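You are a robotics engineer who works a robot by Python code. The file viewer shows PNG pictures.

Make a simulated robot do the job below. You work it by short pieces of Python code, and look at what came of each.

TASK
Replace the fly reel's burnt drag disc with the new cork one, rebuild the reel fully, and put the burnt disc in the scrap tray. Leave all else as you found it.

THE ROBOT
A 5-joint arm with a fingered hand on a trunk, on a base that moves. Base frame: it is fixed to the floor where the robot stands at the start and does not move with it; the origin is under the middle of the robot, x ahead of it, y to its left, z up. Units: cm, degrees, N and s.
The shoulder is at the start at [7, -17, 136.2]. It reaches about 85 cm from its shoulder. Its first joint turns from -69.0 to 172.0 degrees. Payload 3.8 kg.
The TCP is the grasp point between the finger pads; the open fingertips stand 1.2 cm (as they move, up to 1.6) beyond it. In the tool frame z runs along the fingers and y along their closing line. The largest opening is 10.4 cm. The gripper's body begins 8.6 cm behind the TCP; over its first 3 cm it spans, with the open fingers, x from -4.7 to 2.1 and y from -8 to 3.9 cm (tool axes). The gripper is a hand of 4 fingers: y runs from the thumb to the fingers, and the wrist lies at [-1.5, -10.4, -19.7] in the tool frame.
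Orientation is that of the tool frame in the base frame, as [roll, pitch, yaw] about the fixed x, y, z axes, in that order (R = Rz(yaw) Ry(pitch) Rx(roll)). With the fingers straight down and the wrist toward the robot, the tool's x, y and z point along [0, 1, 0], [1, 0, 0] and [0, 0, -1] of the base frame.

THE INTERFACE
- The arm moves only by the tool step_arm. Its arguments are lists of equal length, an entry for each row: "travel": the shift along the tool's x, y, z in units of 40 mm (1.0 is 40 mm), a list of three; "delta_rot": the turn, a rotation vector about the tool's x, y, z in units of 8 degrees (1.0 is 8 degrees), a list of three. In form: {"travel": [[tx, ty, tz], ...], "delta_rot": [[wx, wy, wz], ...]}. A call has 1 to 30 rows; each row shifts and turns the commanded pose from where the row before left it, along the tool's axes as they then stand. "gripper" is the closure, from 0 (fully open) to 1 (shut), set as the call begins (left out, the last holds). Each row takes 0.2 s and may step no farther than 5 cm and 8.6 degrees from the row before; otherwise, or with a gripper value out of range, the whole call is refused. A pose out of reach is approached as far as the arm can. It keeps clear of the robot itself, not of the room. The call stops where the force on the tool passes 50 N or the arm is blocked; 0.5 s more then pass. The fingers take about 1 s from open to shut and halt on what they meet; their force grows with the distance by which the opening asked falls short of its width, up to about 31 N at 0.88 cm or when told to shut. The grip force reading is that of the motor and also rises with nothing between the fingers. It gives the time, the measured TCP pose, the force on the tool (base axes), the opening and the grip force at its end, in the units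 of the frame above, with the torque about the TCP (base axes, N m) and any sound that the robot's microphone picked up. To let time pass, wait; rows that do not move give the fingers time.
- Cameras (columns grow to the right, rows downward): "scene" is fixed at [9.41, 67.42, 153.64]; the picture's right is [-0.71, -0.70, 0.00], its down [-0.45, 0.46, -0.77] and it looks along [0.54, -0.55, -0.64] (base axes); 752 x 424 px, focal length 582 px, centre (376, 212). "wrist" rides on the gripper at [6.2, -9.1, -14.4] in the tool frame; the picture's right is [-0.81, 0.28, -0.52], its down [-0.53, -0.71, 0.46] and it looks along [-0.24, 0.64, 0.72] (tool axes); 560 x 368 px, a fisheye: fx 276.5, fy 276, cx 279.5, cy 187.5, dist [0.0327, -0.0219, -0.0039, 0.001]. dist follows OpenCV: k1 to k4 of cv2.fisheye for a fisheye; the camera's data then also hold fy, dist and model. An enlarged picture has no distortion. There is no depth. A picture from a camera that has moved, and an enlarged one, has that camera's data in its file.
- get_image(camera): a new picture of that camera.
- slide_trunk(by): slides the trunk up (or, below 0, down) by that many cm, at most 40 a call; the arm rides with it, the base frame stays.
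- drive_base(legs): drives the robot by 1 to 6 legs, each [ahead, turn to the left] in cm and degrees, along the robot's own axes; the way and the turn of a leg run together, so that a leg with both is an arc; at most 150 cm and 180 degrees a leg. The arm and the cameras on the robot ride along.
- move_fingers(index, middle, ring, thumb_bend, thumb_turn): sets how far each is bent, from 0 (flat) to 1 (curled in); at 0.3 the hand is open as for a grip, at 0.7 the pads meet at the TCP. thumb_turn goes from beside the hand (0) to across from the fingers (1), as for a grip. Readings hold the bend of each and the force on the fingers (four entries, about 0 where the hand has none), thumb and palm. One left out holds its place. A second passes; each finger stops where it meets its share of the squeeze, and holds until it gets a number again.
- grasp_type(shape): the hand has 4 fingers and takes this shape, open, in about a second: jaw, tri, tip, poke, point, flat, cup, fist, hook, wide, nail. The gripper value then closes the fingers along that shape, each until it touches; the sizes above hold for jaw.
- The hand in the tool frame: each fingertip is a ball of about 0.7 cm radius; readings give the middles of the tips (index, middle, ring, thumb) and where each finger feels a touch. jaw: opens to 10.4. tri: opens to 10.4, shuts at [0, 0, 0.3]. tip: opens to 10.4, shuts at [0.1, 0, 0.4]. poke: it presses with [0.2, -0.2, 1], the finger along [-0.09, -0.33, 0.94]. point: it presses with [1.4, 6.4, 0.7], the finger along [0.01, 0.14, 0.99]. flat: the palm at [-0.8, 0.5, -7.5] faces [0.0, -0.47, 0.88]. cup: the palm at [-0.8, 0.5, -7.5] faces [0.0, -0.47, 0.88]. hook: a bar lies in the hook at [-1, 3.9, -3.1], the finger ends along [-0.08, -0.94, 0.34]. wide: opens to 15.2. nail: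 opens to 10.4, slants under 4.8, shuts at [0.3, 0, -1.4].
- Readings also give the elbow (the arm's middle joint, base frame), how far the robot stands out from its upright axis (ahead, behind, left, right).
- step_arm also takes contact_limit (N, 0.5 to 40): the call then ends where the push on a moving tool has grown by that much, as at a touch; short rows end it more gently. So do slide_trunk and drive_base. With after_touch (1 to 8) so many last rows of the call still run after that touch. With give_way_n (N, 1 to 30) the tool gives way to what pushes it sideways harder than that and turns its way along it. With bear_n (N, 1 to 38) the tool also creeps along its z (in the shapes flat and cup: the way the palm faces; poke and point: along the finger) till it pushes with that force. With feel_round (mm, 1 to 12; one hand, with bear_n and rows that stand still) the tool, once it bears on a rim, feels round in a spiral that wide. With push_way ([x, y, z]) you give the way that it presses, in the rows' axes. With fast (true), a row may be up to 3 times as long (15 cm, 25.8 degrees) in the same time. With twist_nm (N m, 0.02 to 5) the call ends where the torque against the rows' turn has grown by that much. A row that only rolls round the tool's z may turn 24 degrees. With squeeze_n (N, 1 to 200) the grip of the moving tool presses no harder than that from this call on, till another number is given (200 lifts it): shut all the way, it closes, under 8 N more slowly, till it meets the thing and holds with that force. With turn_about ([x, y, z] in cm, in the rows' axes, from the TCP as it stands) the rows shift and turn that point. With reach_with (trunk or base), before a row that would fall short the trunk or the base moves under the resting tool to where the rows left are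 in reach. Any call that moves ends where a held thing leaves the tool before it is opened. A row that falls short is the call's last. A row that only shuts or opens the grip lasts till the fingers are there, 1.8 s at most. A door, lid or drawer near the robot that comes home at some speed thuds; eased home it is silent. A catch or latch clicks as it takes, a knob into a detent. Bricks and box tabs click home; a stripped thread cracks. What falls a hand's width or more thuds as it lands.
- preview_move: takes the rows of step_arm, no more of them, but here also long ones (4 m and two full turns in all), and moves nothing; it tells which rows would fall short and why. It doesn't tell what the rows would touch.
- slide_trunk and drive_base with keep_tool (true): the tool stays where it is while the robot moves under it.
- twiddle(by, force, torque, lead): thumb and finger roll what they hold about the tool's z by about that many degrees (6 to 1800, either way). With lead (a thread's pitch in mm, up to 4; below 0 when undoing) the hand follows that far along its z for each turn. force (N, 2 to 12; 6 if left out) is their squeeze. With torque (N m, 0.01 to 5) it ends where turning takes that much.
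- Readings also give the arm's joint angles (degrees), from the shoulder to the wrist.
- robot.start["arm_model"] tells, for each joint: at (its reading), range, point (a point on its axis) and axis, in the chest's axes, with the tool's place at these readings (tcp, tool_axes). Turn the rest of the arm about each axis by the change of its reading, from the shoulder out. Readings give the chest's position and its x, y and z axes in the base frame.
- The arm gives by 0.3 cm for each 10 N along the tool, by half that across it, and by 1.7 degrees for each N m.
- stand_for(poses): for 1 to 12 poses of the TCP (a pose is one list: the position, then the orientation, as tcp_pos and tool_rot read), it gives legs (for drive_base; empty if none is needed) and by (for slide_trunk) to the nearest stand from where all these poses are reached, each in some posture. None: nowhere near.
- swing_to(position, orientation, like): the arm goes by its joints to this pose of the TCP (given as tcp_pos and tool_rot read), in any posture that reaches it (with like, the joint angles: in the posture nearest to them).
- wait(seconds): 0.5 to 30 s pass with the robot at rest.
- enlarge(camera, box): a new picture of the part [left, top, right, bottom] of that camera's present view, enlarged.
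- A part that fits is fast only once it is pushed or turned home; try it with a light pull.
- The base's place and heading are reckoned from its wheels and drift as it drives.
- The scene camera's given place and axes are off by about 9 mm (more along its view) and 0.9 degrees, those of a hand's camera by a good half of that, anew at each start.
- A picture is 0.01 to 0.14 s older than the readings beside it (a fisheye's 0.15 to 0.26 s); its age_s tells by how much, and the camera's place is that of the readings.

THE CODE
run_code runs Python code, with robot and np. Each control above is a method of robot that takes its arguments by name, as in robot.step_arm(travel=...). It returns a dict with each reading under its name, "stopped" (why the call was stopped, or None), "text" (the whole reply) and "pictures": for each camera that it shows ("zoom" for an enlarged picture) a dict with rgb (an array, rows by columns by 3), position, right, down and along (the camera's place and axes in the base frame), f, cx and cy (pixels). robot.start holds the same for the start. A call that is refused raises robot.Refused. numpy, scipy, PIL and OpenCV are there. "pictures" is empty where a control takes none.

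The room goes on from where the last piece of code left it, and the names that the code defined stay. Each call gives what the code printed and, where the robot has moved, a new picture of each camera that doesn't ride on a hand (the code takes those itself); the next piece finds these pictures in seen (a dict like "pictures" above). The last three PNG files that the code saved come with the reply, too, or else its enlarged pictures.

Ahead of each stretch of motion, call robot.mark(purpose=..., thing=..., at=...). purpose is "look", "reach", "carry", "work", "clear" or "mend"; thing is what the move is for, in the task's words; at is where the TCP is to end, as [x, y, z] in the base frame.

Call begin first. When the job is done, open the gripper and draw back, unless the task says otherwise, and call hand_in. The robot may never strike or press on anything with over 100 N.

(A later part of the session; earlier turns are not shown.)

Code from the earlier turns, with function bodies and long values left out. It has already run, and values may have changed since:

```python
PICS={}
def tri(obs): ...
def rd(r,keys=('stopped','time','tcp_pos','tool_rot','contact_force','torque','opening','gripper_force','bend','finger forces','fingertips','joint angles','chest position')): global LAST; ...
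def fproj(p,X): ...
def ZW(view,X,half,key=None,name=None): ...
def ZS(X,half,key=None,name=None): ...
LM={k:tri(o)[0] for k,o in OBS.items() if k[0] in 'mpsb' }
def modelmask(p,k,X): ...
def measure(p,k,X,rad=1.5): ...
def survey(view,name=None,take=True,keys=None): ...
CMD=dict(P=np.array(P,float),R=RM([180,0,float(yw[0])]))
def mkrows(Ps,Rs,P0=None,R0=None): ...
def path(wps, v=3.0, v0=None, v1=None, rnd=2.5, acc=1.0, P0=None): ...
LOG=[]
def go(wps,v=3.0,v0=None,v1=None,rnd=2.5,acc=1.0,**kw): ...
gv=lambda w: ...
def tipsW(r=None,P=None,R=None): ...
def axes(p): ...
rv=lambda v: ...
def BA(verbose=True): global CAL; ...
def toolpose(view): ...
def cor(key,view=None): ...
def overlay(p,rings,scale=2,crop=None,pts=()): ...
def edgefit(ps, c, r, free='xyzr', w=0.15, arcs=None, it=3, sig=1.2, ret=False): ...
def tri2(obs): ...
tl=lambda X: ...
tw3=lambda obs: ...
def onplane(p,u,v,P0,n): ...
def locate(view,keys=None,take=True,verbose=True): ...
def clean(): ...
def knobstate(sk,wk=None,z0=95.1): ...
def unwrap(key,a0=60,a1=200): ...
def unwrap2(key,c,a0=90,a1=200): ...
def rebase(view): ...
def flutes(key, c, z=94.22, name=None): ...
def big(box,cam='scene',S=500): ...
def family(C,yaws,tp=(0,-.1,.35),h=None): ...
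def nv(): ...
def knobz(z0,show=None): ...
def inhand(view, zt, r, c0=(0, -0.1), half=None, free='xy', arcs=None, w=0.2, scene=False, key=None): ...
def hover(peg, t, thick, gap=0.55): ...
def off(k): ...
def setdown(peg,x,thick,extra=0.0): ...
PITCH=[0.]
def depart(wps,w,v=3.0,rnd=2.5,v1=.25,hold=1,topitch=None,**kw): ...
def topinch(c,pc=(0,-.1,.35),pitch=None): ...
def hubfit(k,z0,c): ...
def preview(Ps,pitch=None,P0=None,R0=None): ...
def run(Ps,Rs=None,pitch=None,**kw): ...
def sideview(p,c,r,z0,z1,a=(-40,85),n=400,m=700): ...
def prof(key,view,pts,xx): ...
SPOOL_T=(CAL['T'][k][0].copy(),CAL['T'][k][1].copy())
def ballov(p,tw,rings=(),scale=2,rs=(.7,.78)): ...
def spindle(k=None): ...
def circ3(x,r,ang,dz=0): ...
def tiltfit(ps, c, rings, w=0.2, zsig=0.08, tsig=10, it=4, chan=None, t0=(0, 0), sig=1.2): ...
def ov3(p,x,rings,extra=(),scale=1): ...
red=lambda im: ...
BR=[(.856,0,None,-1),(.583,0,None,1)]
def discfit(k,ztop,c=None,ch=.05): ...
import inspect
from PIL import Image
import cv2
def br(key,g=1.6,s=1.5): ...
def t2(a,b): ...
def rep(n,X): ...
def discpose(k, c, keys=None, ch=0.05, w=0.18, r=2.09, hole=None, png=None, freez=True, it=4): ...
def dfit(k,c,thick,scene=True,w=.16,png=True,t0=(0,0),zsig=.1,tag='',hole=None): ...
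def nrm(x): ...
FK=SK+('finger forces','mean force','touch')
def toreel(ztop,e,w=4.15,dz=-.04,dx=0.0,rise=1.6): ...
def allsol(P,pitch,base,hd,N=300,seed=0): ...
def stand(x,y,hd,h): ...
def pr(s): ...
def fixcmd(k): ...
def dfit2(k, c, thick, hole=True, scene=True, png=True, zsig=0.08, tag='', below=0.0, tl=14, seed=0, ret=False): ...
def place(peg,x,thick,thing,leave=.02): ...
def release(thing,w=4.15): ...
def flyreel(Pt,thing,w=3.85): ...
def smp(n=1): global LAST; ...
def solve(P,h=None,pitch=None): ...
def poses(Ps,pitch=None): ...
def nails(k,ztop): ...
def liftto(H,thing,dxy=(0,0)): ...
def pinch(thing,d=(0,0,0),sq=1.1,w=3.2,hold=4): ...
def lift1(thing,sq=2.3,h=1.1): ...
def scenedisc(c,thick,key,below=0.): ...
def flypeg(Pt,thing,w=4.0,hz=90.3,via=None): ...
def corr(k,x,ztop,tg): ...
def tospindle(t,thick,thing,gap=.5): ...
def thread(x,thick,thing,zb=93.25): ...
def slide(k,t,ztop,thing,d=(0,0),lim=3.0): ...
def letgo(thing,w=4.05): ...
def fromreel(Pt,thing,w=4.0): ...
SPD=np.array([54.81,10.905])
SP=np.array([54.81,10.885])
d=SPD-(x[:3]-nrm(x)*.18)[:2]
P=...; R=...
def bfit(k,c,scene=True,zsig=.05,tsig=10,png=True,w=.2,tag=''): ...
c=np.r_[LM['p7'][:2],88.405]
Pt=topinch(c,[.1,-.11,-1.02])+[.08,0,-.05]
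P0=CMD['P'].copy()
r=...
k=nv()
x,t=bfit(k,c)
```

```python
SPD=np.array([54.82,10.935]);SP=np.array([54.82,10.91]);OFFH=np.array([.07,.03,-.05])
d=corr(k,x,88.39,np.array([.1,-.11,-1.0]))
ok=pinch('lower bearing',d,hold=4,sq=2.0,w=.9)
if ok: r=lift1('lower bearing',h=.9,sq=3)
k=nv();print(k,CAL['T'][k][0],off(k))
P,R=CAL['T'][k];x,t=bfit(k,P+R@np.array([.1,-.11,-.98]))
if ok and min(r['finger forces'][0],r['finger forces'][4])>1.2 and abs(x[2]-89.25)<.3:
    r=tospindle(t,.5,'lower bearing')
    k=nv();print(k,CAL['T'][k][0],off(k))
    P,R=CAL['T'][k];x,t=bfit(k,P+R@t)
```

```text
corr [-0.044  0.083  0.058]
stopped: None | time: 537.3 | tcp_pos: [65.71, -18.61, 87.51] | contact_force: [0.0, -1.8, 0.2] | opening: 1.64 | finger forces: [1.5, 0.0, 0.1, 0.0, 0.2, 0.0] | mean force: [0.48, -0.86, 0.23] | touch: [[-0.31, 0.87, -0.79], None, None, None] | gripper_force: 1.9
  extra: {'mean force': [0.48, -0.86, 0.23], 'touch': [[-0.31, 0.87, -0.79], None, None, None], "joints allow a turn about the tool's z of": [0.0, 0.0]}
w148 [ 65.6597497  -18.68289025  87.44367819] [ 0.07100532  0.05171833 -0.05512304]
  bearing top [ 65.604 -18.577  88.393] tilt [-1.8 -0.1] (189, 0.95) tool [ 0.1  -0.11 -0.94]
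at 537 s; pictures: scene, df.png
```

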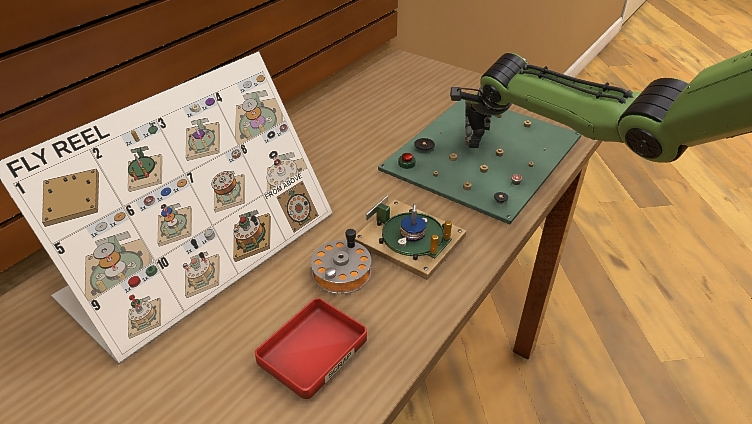

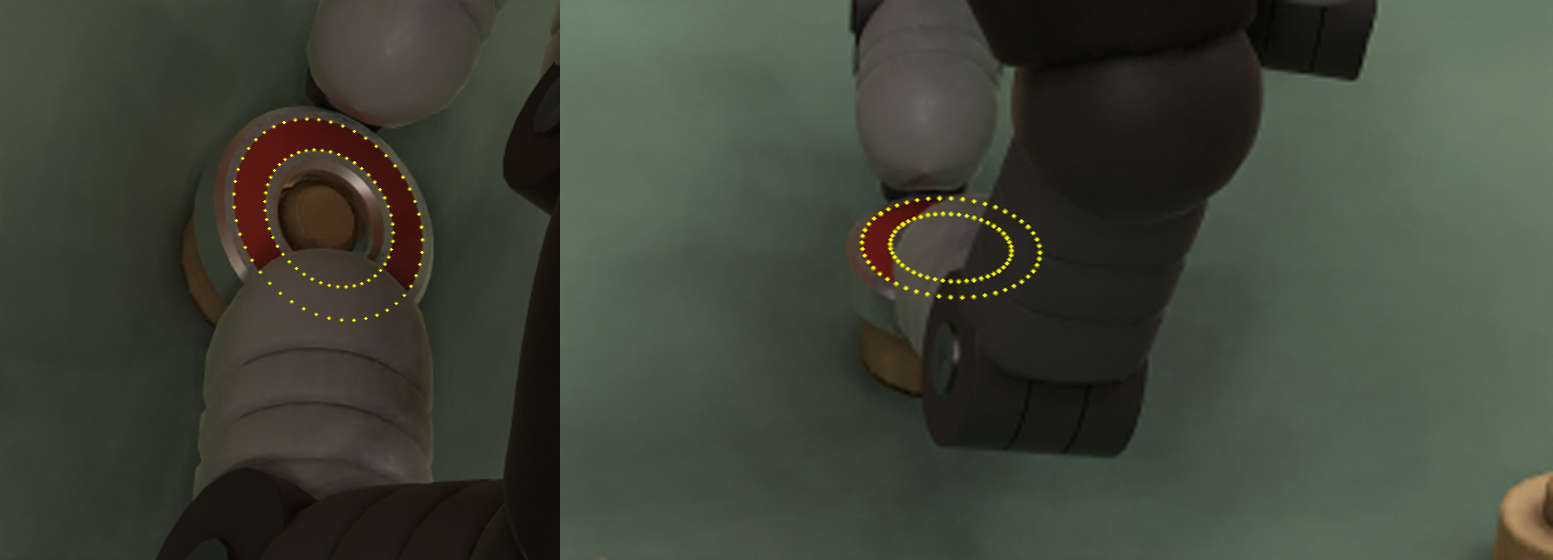

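```python
ok=pinch('lower bearing',CMD['R']@np.array([0,.07,.05]),hold=3,sq=3.0,w=.8)
if ok: r=lift1('lower bearing',h=.9,sq=3)
k=nv();print(k,CAL['T'][k][0],off(k))
P,R=CAL['T'][k];x,t=bfit(k,P+R@np.array([.1,-.15,-.96]))
if ok and min(r['finger forces'][0],r['finger forces'][4])>1.2 and abs(x[2]-89.25)<.3:
    r=tospindle(t,.5,'lower bearing')
    k=nv();print(k,CAL['T'][k][0],off(k))
    P,R=CAL['T'][k];x,t=bfit(k,P+R@t)
```

```text
stopped: None | time: 538.2 | tcp_pos: [65.75, -18.61, 87.48] | contact_force: [-0.3, -0.5, 0.0] | opening: 1.51 | finger forces: [3.3, 0.0, 0.0, 0.0, 2.5, 0.1] | mean force: [0.14, -1.08, 0.53] | touch: [[-0.13, 0.88, -0.85], None, None, [-0.09, -0.99, -0.79]] | gripper_force: 3.5
  extra: {'mean force': [0.14, -1.08, 0.53], 'touch': [[-0.13, 0.88, -0.85], None, None, [-0.09, -0.99, -0.79]], "joints allow a turn about the tool's z of": [0.0, 0.0]}
stopped: None | time: 540.4 | tcp_pos: [65.81, -18.69, 88.4] | contact_force: [-1.0, -0.2, -0.7] | opening: 1.51 | finger forces: [2.9, 0.0, 0.0, 0.0, 2.9, 0.1] | mean force: [0.24, -0.16, -0.11] | touch: [[-0.17, 0.9, -0.8], None, None, [-0.05, -1.01, -0.84]] | gripper_force: 3.4
  extra: {'mean force': [0.24, -0.16, -0.11], 'touch': [[-0.17, 0.9, -0.8], None, None, [-0.05, -1.01, -0.84]], "joints allow a turn about the tool's z of": [0.0, 0.0]}
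w149 [ 65.67347749 -18.71094168  88.32997618] [ 0.10868591  0.03213843 -0.09130525]
  bearing top [ 65.601 -18.613  89.261] tilt [-0.5  1.4] (175, 0.96) tool [ 0.08 -0.12 -0.93]
stopped: None | time: 544.1 | tcp_pos: [54.9, 11.01, 94.15] | contact_force: [0.1, -0.3, -0.3] | opening: 1.51 | finger forces: [2.8, 0.0, 0.1, 0.0, 2.9, 0.1] | mean force: [-0.05, -0.02, -0.04] | touch: [[-0.12, 1.0, -0.76], None, None, [-0.11, -0.99, -0.87]]
  extra: {'mean force': [-0.05, -0.02, -0.04], 'touch': [[-0.12, 1.0, -0.76], None, None, [-0.11, -0.99, -0.87]], "joints allow a turn about the tool's z of": [0.0, 0.0]}
w150 [54.92545106 10.95015632 94.18404495] [ 0.08054355 -0.00644787  0.0144279 ]
  bearing top [54.781 11.002 95.142] tilt [-3.5  0.6] (260, 0.98) tool [ 0.11 -0.14 -0.95]
at 544 s; pictures: scene, df.png
```

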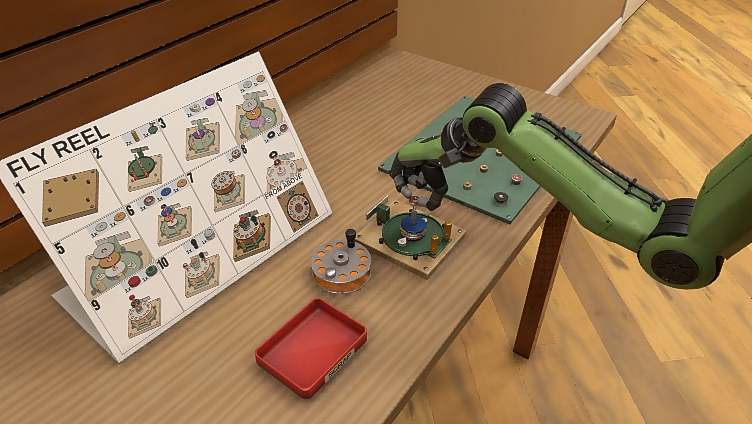

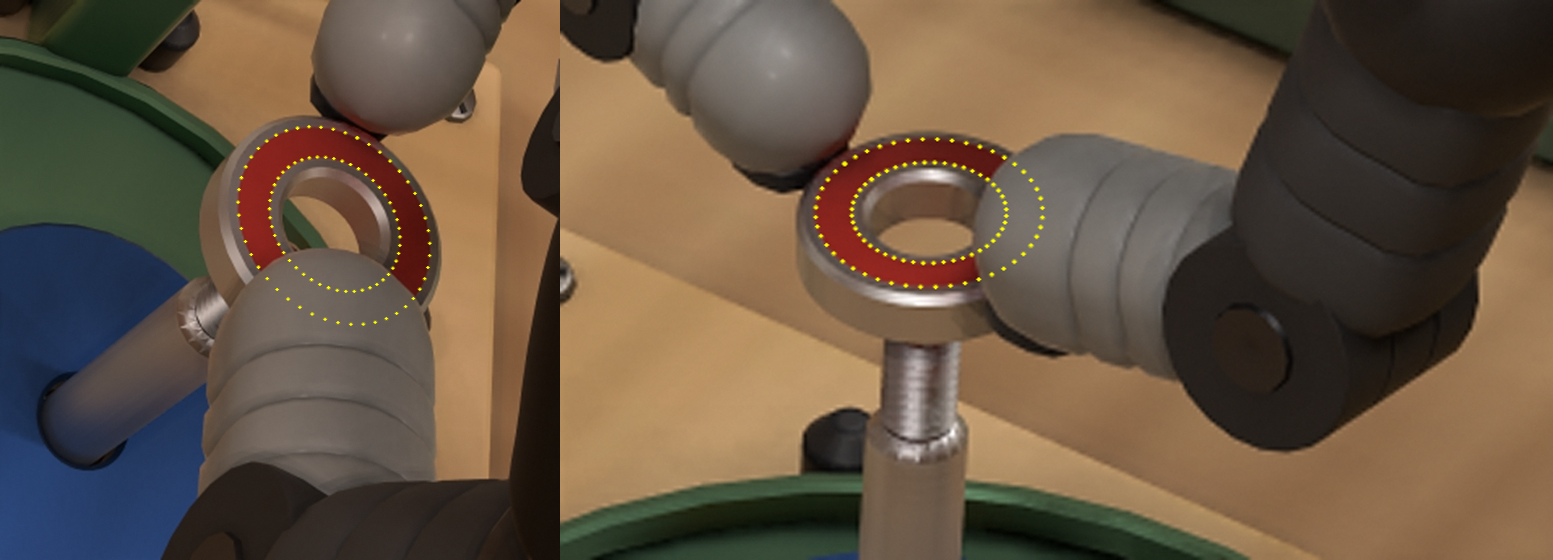

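```python
r=thread(x,.5,'lower bearing',zb=93.15)
k=nv();print(k,CAL['T'][k][0],off(k))
P,R=CAL['T'][k];x,t=bfit(k,P+R@t);sp=spindle(k)
d=SPD-(x[:3]-nrm(x)*.3)[:2];print(d)
if not r['stopped'] and np.abs(d).max()<.13:
    r=slide(k,t,90.03+.5+.1,'lower bearing',d)
    k=nv();print(k,CAL['T'][k][0],off(k))
    P,R=CAL['T'][k];x,t=bfit(k,P+R@t)
```

```text
shift [ 0.042 -0.052  0.   ]
stopped: None | time: 545.9 | tcp_pos: [55.06, 10.97, 92.68] | contact_force: [0.3, 0.7, 0.6] | opening: 1.51 | finger forces: [2.8, 0.1, 0.1, 0.0, 2.8, 0.0] | mean force: [0.36, 0.24, 0.21] | touch: [[-0.16, 0.88, -0.81], None, None, [-0.15, -0.93, -0.81]]
  extra: {'mean force': [0.36, 0.24, 0.21], 'touch': [[-0.16, 0.88, -0.81], None, None, [-0.15, -0.93, -0.81]], "joints allow a turn about the tool's z of": [0.0, 0.0]}
w151 [55.00458133 10.85017293 92.75604105] [ 0.04317348  0.04182783 -0.0495682 ]
  bearing top [54.86  10.9   93.709] tilt [-3.6  0.7] (250, 0.97) tool [ 0.11 -0.14 -0.95]
spindle scene [54.851 10.913] (88, 0.89)
spindle wrist [54.848 10.921] (87, 0.87)
[-0.03643674  0.05389942]
stopped: None | time: 548.7 | tcp_pos: [55.01, 11.0, 89.58] | contact_force: [0.1, -0.7, 0.3] | opening: 1.5 | finger forces: [2.7, 0.0, 0.0, 0.0, 2.6, 0.0] | mean force: [-0.35, -0.01, -0.01] | touch: [[-0.2, 0.9, -0.88], None, None, [-0.22, -1.02, -0.86]]
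  extra: {'mean force': [-0.35, -0.01, -0.01], 'touch': [[-0.2, 0.9, -0.88], None, None, [-0.22, -1.02, -0.86]], "joints allow a turn about the tool's z of": [0.0, 0.0]}
w152 [54.9555433 10.9202809 89.6337329] [ 0.05577478  0.02561928 -0.00626005]
  bearing top [54.815 10.96  90.58 ] tilt [-2.3  0.4] (195, 0.94) tool [ 0.1  -0.14 -0.94]
at 549 s; pictures: scene, df.png
```

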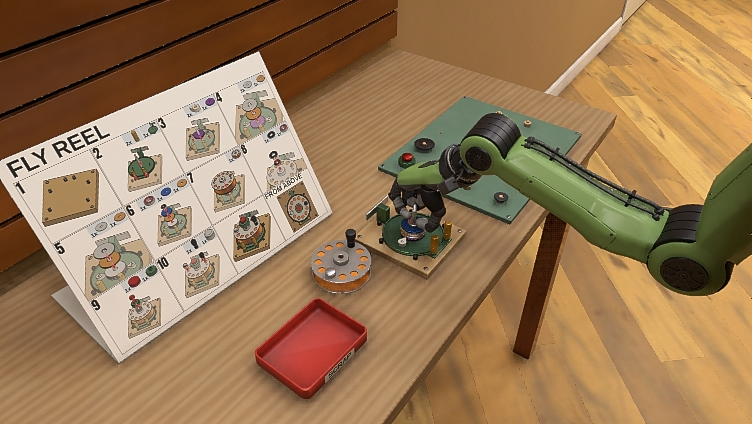

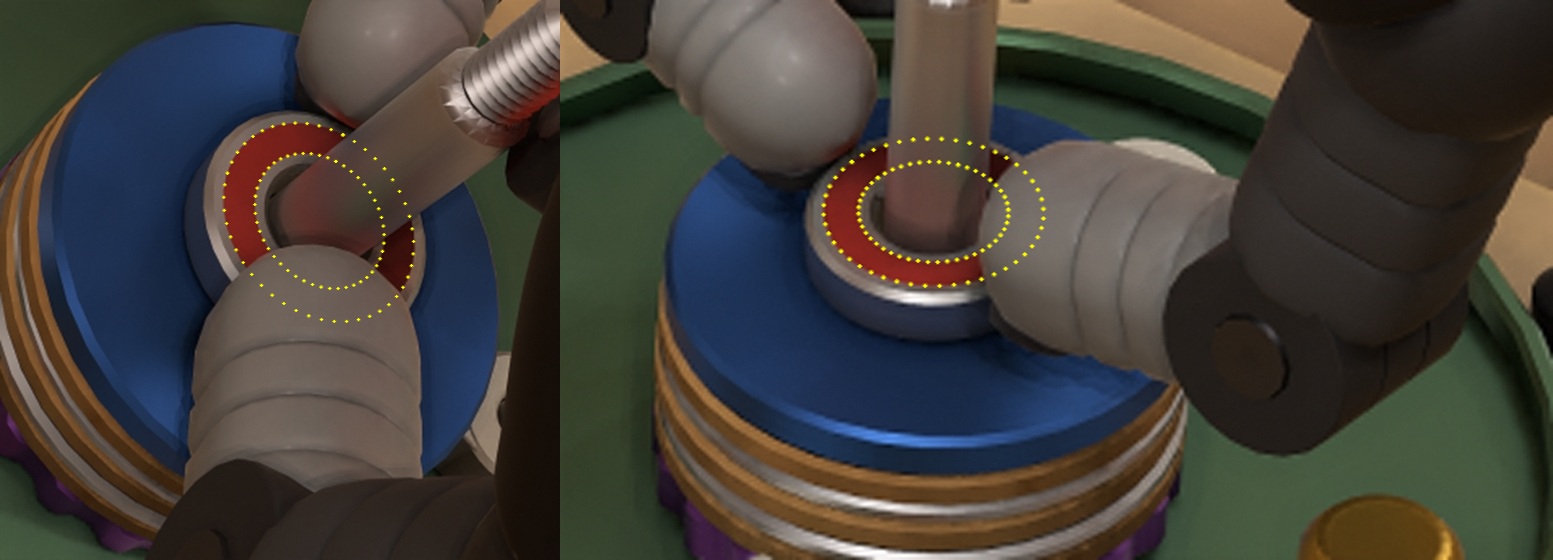

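```python
print(SPOOL_T)
ZS([58.4,24.4,89.3],5.5,'s_spool','a2.png')
for i in range(47,59):
    P_,R_,r_=LOG[i];print(i,P_.round(2),r_['tcp_pos'],r_['tool_rot'],r_['opening'],r_['finger forces'])
print([(kk,CAL['T'][kk][0].round(2)) for kk in CAL['T'] if kk[0]=='w' and kk[1:].isdigit() and 44<=int(kk[1:])<=60])
```

```text
(array([58.60713765, 23.9684163 , 88.63880856]), array([[-0.59685958,  0.79649469,  0.09672048],
       [ 0.78683452,  0.60464124, -0.12369482],
       [-0.15700346,  0.00227458, -0.98759543]]))
47 [54.88 10.58 91.8 ] [54.79, 10.5, 91.81] [-180.0, 0.1, 94.0] 3.42 [0.0, 0.0, 0.0, 0.1, 0.0, 0.0]
48 [54.92 10.67 90.69] [55.01, 10.53, 91.13] [179.6, 0.3, 94.1] 3.42 [0.1, 0.0, 8.1, 0.0, 0.0, 0.0]
49 [54.92 10.67 90.69] [54.92, 10.65, 91.18] [180.0, 0.0, 94.0] 1.95 [8.9, 0.0, 1.0, 0.1, 8.6, 0.0]
50 [54.99 10.5  90.77] [55.1, 10.62, 90.73] [180.0, 10.0, 109.2] 3.27 [1.2, 2.4, 0.0, 0.0, 0.1, 0.0]
51 [54.96 10.33 90.77] [54.92, 10.55, 90.72] [179.9, 8.9, 107.2] 1.98 [9.7, 0.0, 0.1, 0.0, 8.8, 0.1]
52 [54.98 10.38 92.07] [54.92, 10.37, 92.08] [180.0, 9.1, 107.2] 1.89 [8.3, 0.1, 0.1, 0.0, 8.9, 0.1]
53 [54.98 10.38 97.27] [54.94, 10.37, 97.23] [179.9, 9.1, 106.6] 1.82 [9.3, 0.1, 0.0, 0.0, 9.7, 0.0]
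54 [53.5 24.  89.1] [53.7, 22.0, 96.39] [-179.9, 9.0, 128.7] 1.82 [9.4, 0.0, 0.0, 0.1, 9.7, 0.0]
55 [53.5 24.  88.2] [53.83, 22.07, 95.32] [179.9, 9.1, 128.5] 1.82 [9.3, 0.0, 0.0, 0.0, 9.7, 0.1]
56 [58.5 24.  89. ] [58.63, 23.97, 88.9] [179.8, 9.0, 127.1] 1.81 [9.3, 0.1, 0.0, 0.1, 10.1, 0.0]
57 [58.5 24.  88.1] [58.58, 24.07, 88.6] [179.8, 9.1, 127.1] 1.8 [9.9, 0.1, 0.1, 0.1, 9.3, 0.1]
58 [54.9 10.8 97.5] [54.83, 10.69, 97.57] [180.0, -2.9, 88.9] 3.34 [0.0, 0.0, 0.0, 0.1, 0.1, 0.0]
[('w44', array([54.85, 10.58, 91.68])), ('w45', array([54.79, 10.57, 94.16])), ('w46', array([ 50.92, -14.48,  88.27])), ('w47', array([ 51.03, -14.39,  87.46])), ('w48', array([54.84, 10.57, 91.79])), ('w49', array([54.89, 10.59, 91.19])), ('w50', array([54.99, 10.57, 90.76])), ('w51', array([54.94, 10.45, 90.73])), ('w52', array([54.99, 10.41, 91.95])), ('w53', array([54.97, 10.37, 97.17])), ('w54', array([53.75, 22.03, 95.45])), ('w55', array([58.61, 23.97, 88.64])), ('w56', array([54.95, 10.7 , 92.46])), ('w57', array([54.76, 10.77, 89.82])), ('w58', array([54.89, 10.78, 90.52])), ('w59', array([54.84, 10.85, 90.81])), ('w60', array([54.81, 10.57, 90.53]))]
at 549 s; pictures: a2.png
```

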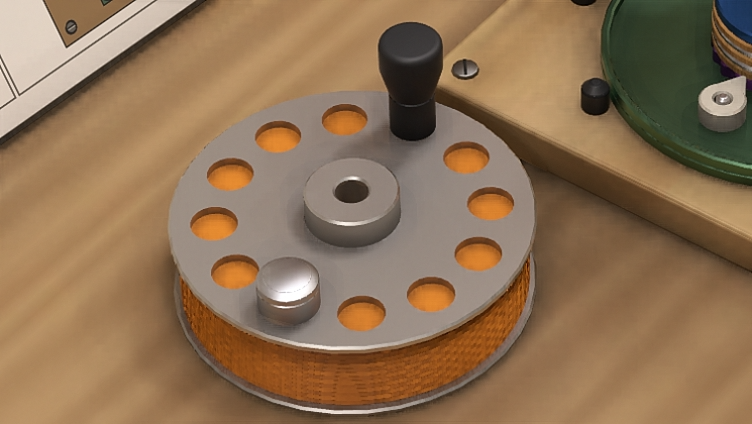

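```python
p=cor('s_spool')
xh,q=edgefit([p],[58.4,24.4,89.59],.49,'xy',w=.2);print('hole',xh,q)
xo,q=edgefit([p],[*xh[:2],89.55],1.25,'xy',w=.12,arcs=[[(100,260)]]);print('hub',xo,q)
xf,q=edgefit([p],[*xh[:2],88.72],4.75,'xy',w=.2,arcs=[[(95,160),(200,265)]]);print('flange',xf,q)
xb,q=edgefit([p],[*xh[:2],86.33],4.75,'xy',w=.2,arcs=[[(-70,70)]]);print('bottom',xb,q)
P,R=CAL['T']['w51'];print('orig',R.T@(np.array([54.75,10.8,92.19])-P))
P,R=CAL['T']['w55'];print('setdown',R.T@(np.r_[xh[:2],89.59]-P))
HUB=np.r_[xh[:2],89.59]
r=letgo('lower bearing',3.1)
k=nv();x,t=bfit(k,[*SPD,90.53],png=False)
Pt=topinch(HUB,[.17,-.12,-1.25],pitch=9)+[.05,.02,-.03];print(Pt)
P0=CMD['P'].copy();robot.mark(purpose='reach',thing='spool',at=Pt.tolist())
Ps=path([P0+[0,-.06,1.0],np.r_[P0[0],P0[1]-.1,93.3],[57.6,19,93.3],np.r_[Pt[:2],92.5],Pt],v=3,v0=.35,v1=.15,rnd=[.5,1.0,3,1.5],acc=.5)
s=np.clip((Ps[:,1]-11.5)/9,0,1);Rs=poses(Ps,-3.9+12.9*s);PITCH[0]=9.
r=run(Ps,Rs,hold=3,quiet=True);rd(r,FK)
k=nv();print(k,CAL['T'][k][0],off(k))
ZW(k,HUB,2.8,k+'_t','a1.png');ZS(HUB+[0,0,.5],4,'a2','a2.png')
```

```text
hole [58.151 24.533 89.59   0.49 ] (24, 0.42)
hub [57.956 24.339 89.55   1.25 ] (49, 0.96)
flange [57.986 24.355 88.72   4.75 ] (42, 0.93)
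bottom [57.998 24.353 86.33   4.75 ] (47, 0.96)
orig [ 0.15915589 -0.07737538 -1.50513492]
setdown [ 0.56714372 -0.01977707 -1.05334626]
stopped: None | time: 550.3 | tcp_pos: [55.02, 10.99, 89.6] | contact_force: [0.6, 0.4, -0.7] | opening: 3.09 | finger forces: [0.0, 0.0, 0.0, 0.0, 0.0, 0.1] | mean force: [-0.13, -0.21, 0.1]
  extra: {'mean force': [-0.13, -0.21, 0.1], "joints allow a turn about the tool's z of": [0.0, 0.0]}
  bearing top [54.833 10.933 90.497] tilt [0.5 0.6] (293, 0.97) tool [ 0.08 -0.13 -0.84]
[58.51807984 24.33862568 88.35198343]
Traceback (most recent call last):
  File "code188", line 15, in <module>
    r=run(Ps,Rs,hold=3,quiet=True);rd(r,FK)
  File "code82", line 6, in run
    r=_run(Ps,Rs,**kw)
  File "code23", line 35, in run
    r=robot.step_arm(travel=tr,delta_rot=dr,**kw)
Refused: row 5 steps farther than a row can; nothing moved
at 550 s; pictures: scene, 3020_zoom.png, 3021_zoom.png, 3022_zoom.png
```

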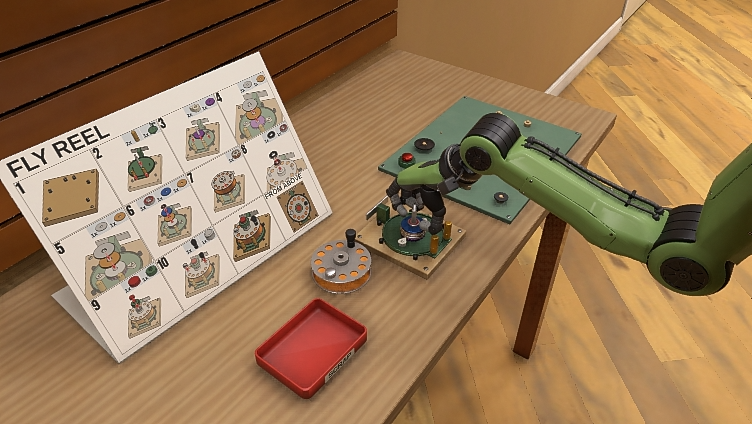

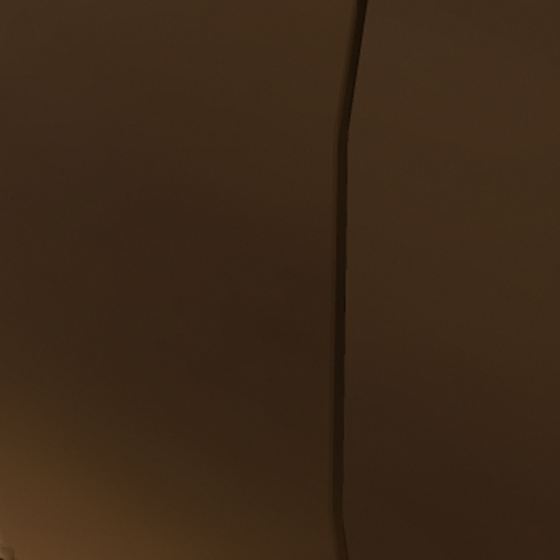

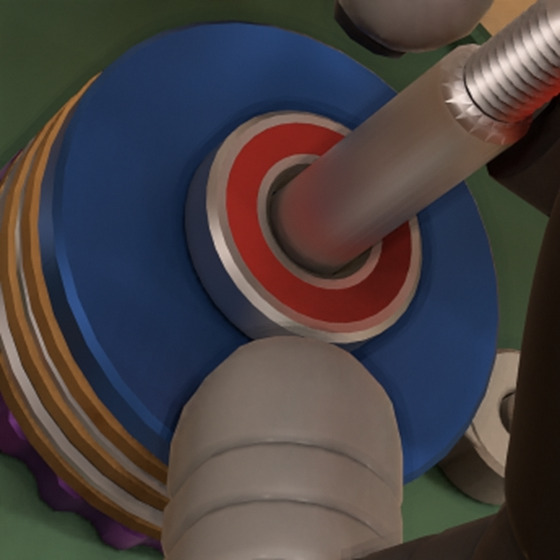

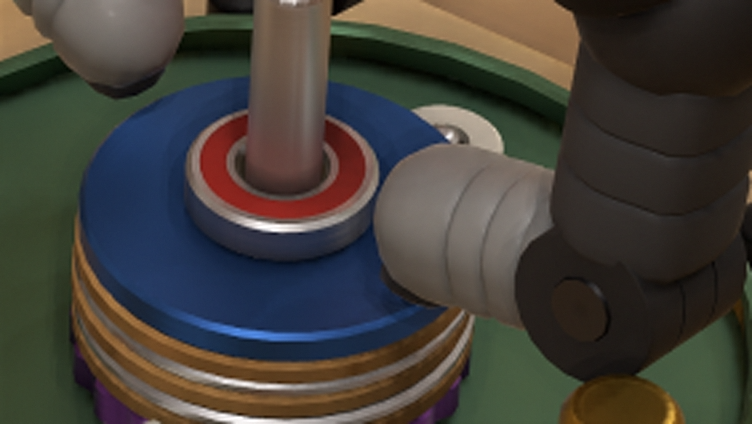

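```python
print([q for q in PICS if q.startswith(('w51','w52','w53','w54','w55','sw5')) and not re.search(r'_(p\d|s\d|b\d|m\d)',q)] if 're' in globals() else [q for q in PICS if q.startswith(('w51_t','w52_t','w53_t','w54_t','w55_t','sw51','sw52','sw53','sw54','sw55'))])
ims=[cv2.resize(PICS[q]['rgb'],(840,552),interpolation=cv2.INTER_CUBIC) for q in('w51','w53','w54','w55')]
Image.fromarray(np.vstack([np.hstack(ims[:2]),np.hstack(ims[2:])])).save('a1.png')
```

```text
['w51_t', 'sw51', 'w52_t', 'sw52', 'sw52h', 'w53_t', 'sw53', 'sw53h', 'sw54', 'sw55']
at 550 s; pictures: a1.png
```

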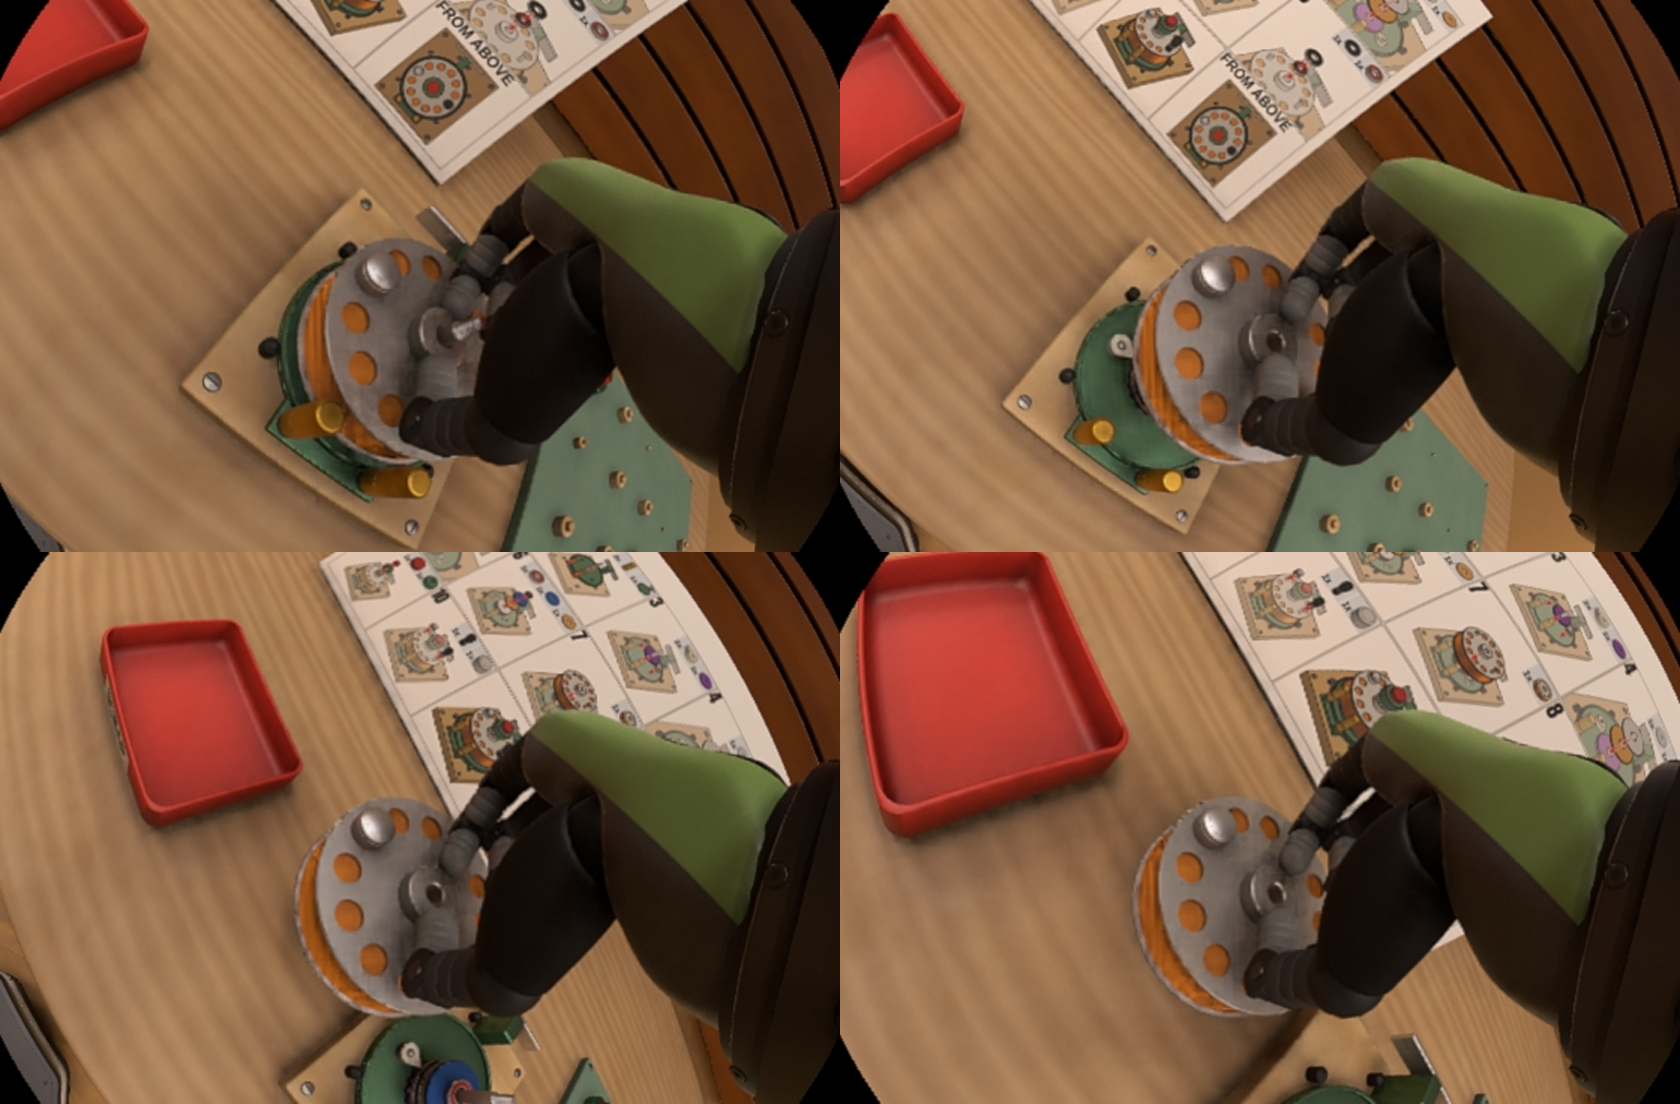

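```python
HUB=np.array([58.08,24.27,89.59]);PITCH[0]=-3.9
Pt=topinch(HUB,[.2,-.12,-1.1],pitch=9)+[.05,.02,-.03];print(Pt)
P0=CMD['P'].copy();robot.mark(purpose='reach',thing='spool',at=Pt.tolist())
Ps=path([P0+[0,-.06,1.0],np.r_[P0[0],P0[1]-.1,93.3],[57.6,19,93.3],np.r_[Pt[:2],92.5],Pt],v=1.7,v0=.35,v1=.15,rnd=[.5,1.0,3,1.5],acc=.5)
s=np.clip((Ps[:,1]-11.2)/12.5,0,1);Rs=poses(Ps,-3.9+12.9*s)
tr,dr=mkrows(Ps,Rs);print(len(Ps),np.linalg.norm(dr,axis=1).max()*8)
r=run(Ps,Rs,hold=3,quiet=True);rd(r,FK);PITCH[0]=9.
k=nv();print(k,CAL['T'][k][0],off(k))
ZW(k,HUB,2.8,k+'_t','a1.png');ZS(HUB+[0,0,.5],4,'a2','a2.png')
```

```text
[58.44962045 24.06896054 88.50482972]
15 5.391092759672831
stopped: None | time: 554.0 | tcp_pos: [58.35, 24.02, 88.5] | contact_force: [-0.8, 1.2, 0.0] | opening: 3.09 | finger forces: [0.0, 0.0, 0.0, 0.1, 0.0, 0.0] | mean force: [0.0, 0.06, 0.26]
  extra: {'mean force': [0.0, 0.06, 0.26], "joints allow a turn about the tool's z of": [0.0, 0.0]}
w154 [58.42400169 23.99508148 88.57184698] [ 0.02561876  0.07387906 -0.06701726]
at 554 s; pictures: scene, a1.png, a2.png
```

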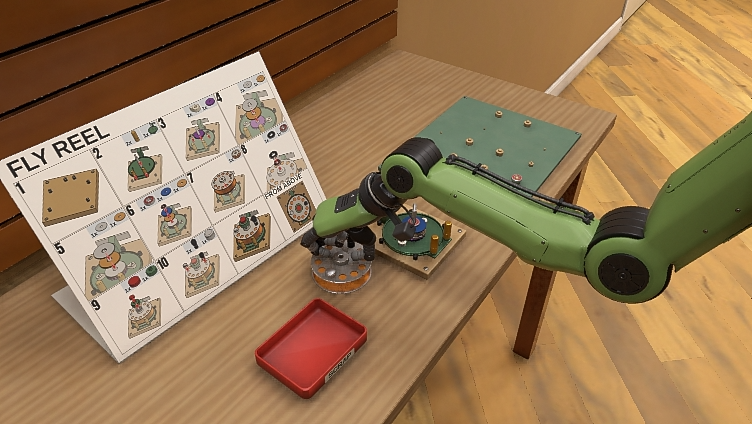

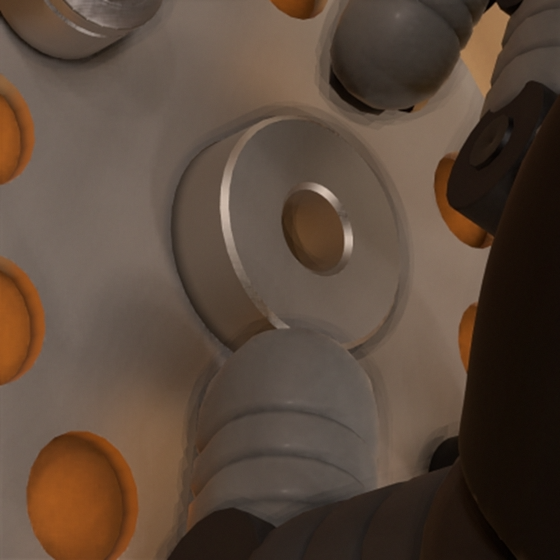

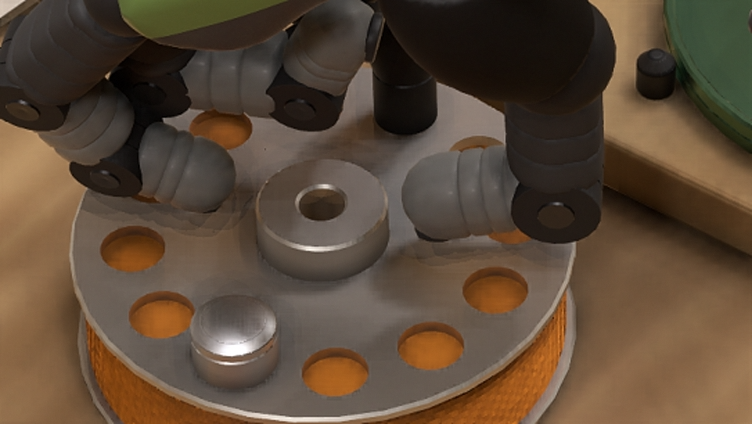

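```python
P,R=CAL['T'][k]
X,e=tri([(cor(k+'_t',k),318,228),(cor('a2'),321,201.5)]);print(X,e,R.T@(X-P))
x,q=edgefit([cor(k+'_t',k),cor('a2')],X,.5,'xyzr',w=.08);print(x,q,R.T@(x[:3]-P))
x2,q=edgefit([cor(k+'_t',k),cor('a2')],X,1.19,'xyzr',w=.08,arcs=[[(-100,20)],[(-60,60)]]);print(x2,q,R.T@(x2[:3]-P))
rings=[(X,.5),(X,1.19),(X-[0,0,.84],1.25),(X-[0,0,.84],4.72)]
Image.fromarray(overlay(cor(k+'_t',k),rings,2)).save('b1.png');Image.fromarray(overlay(cor('a2'),rings,2)).save('b2.png')
```

```text
[58.17094384 24.20925455 89.43315118] [np.float64(0.029075400368702358), np.float64(0.0290754003687272)] [ 0.18351457 -0.06649207 -0.90202801]
[58.206 24.176 89.37   0.458] (125, 0.88) [ 0.14639698 -0.05916707 -0.83208874]
[58.175 24.191 89.383  1.196] (58, 0.9) [ 0.17468622 -0.0746166  -0.849866  ]
at 554 s; pictures: b1.png, b2.png
```

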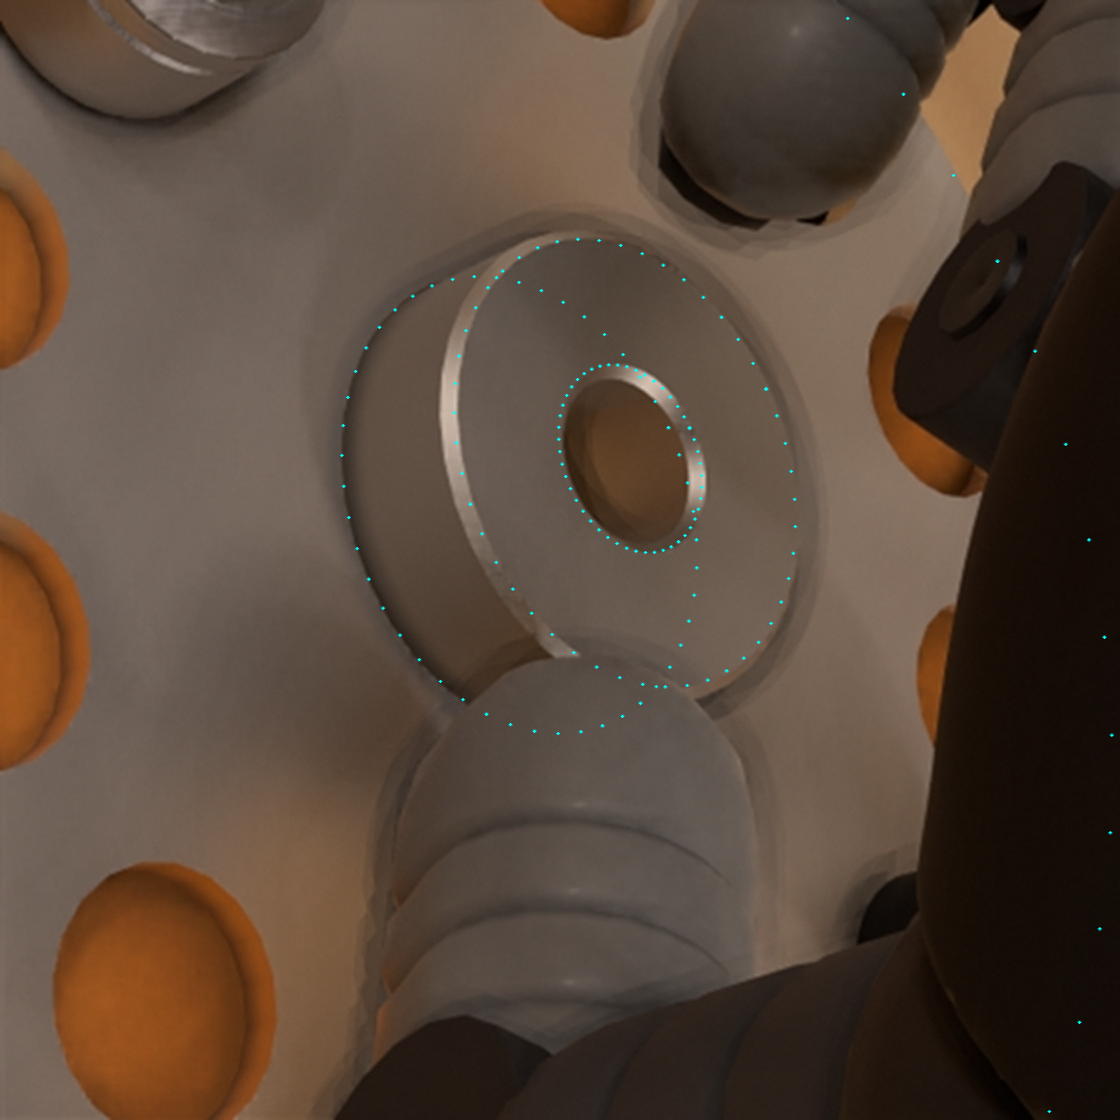

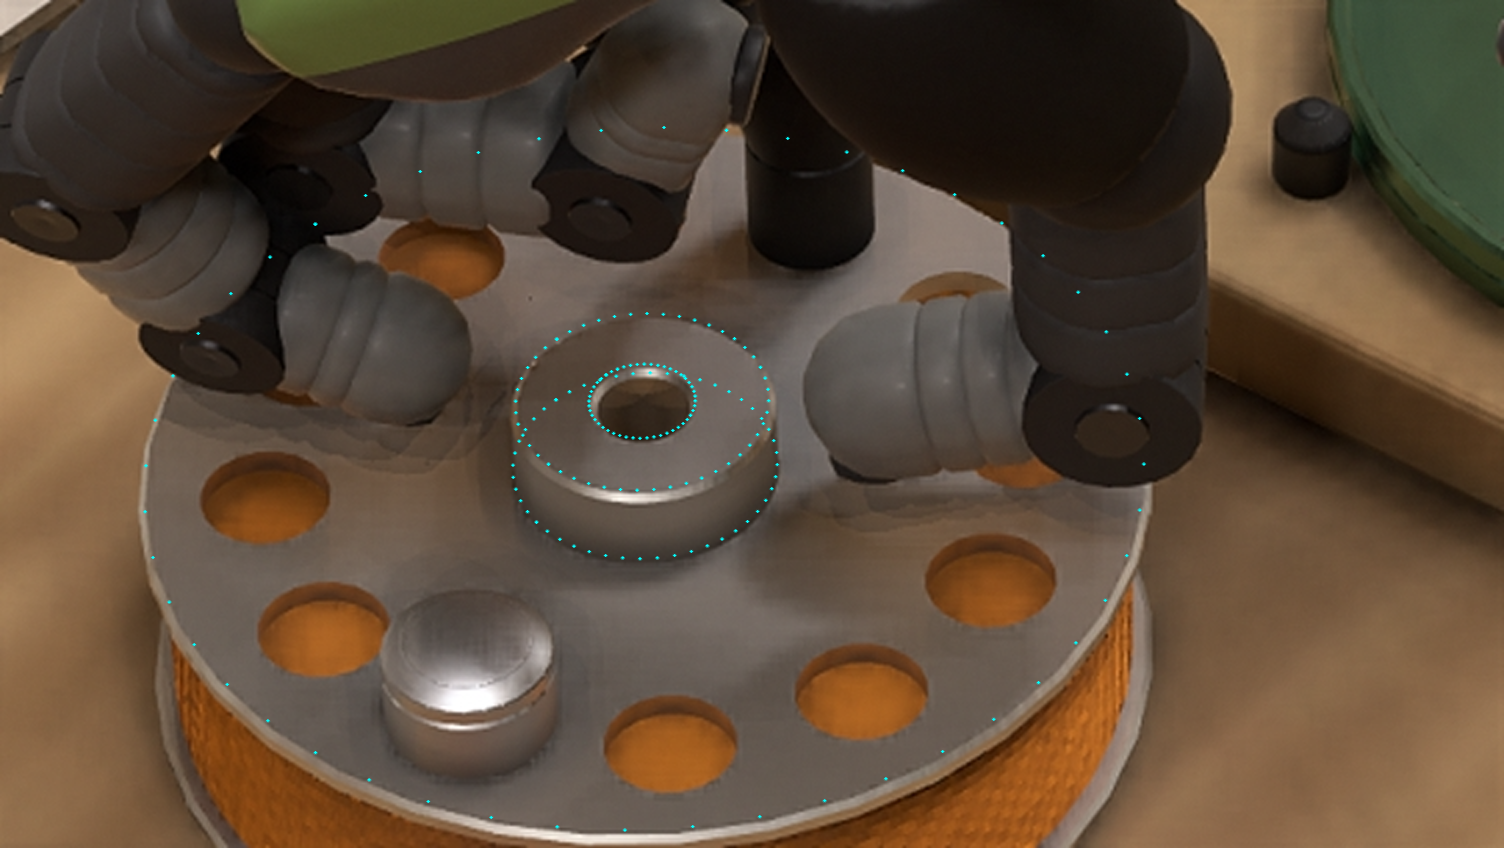

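```python
P1=CMD['P']+CMD['R']@np.array([.05,.02,0]);P1[2]=CMD['P'][2]
robot.mark(purpose='reach',thing='spool',at=(P1-[0,0,.38]).tolist())
r=run([P1-[0,0,z] for z in(.15,.28,.38)],hold=2,quiet=True);rd(r,FK)
if r['mean force'][2]<6:
    r=run([CMD['P']],hold=4,gripper=1.0,squeeze_n=10,quiet=True);rd(r,FK+('gripper_force','fingertips'))
k=nv();print(k,CAL['T'][k][0],off(k))
ZW(k,HUB,2.8,k+'_t','a1.png');ZS(HUB+[0,0,.5],4,'a2','a2.png')
```

```text
stopped: None | time: 555.1 | tcp_pos: [58.3, 24.08, 88.24] | contact_force: [-0.5, 0.4, -0.3] | opening: 3.09 | finger forces: [0.1, 0.0, 0.0, 0.1, 0.0, 0.0] | mean force: [0.35, -0.03, -0.42]
  extra: {'mean force': [0.35, -0.03, -0.42], "joints allow a turn about the tool's z of": [0.0, 0.0]}
stopped: None | time: 557.1 | tcp_pos: [58.38, 24.08, 88.35] | contact_force: [0.2, -0.8, 1.5] | opening: 1.94 | finger forces: [9.0, 0.0, 0.0, 0.1, 9.5, 0.1] | mean force: [-0.06, -0.19, 1.01] | touch: [[0.07, 1.18, -0.82], None, None, [0.22, -1.34, -1.04]] | gripper_force: 10.3 | fingertips: [[0.34, 1.73, -1.37], [-0.84, -0.42, -5.76], [-2.48, -0.61, -6.36], [0.28, -1.75, -1.43]]
  extra: {'mean force': [-0.06, -0.19, 1.01], 'touch': [[0.07, 1.18, -0.82], None, None, [0.22, -1.34, -1.04]], "joints allow a turn about the tool's z of": [0.0, 0.0]}
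w155 [58.40659535 24.06904713 88.34090803] [ 0.02897255  0.05130744 -0.21607831]
at 557 s; pictures: scene, a1.png, a2.png
```

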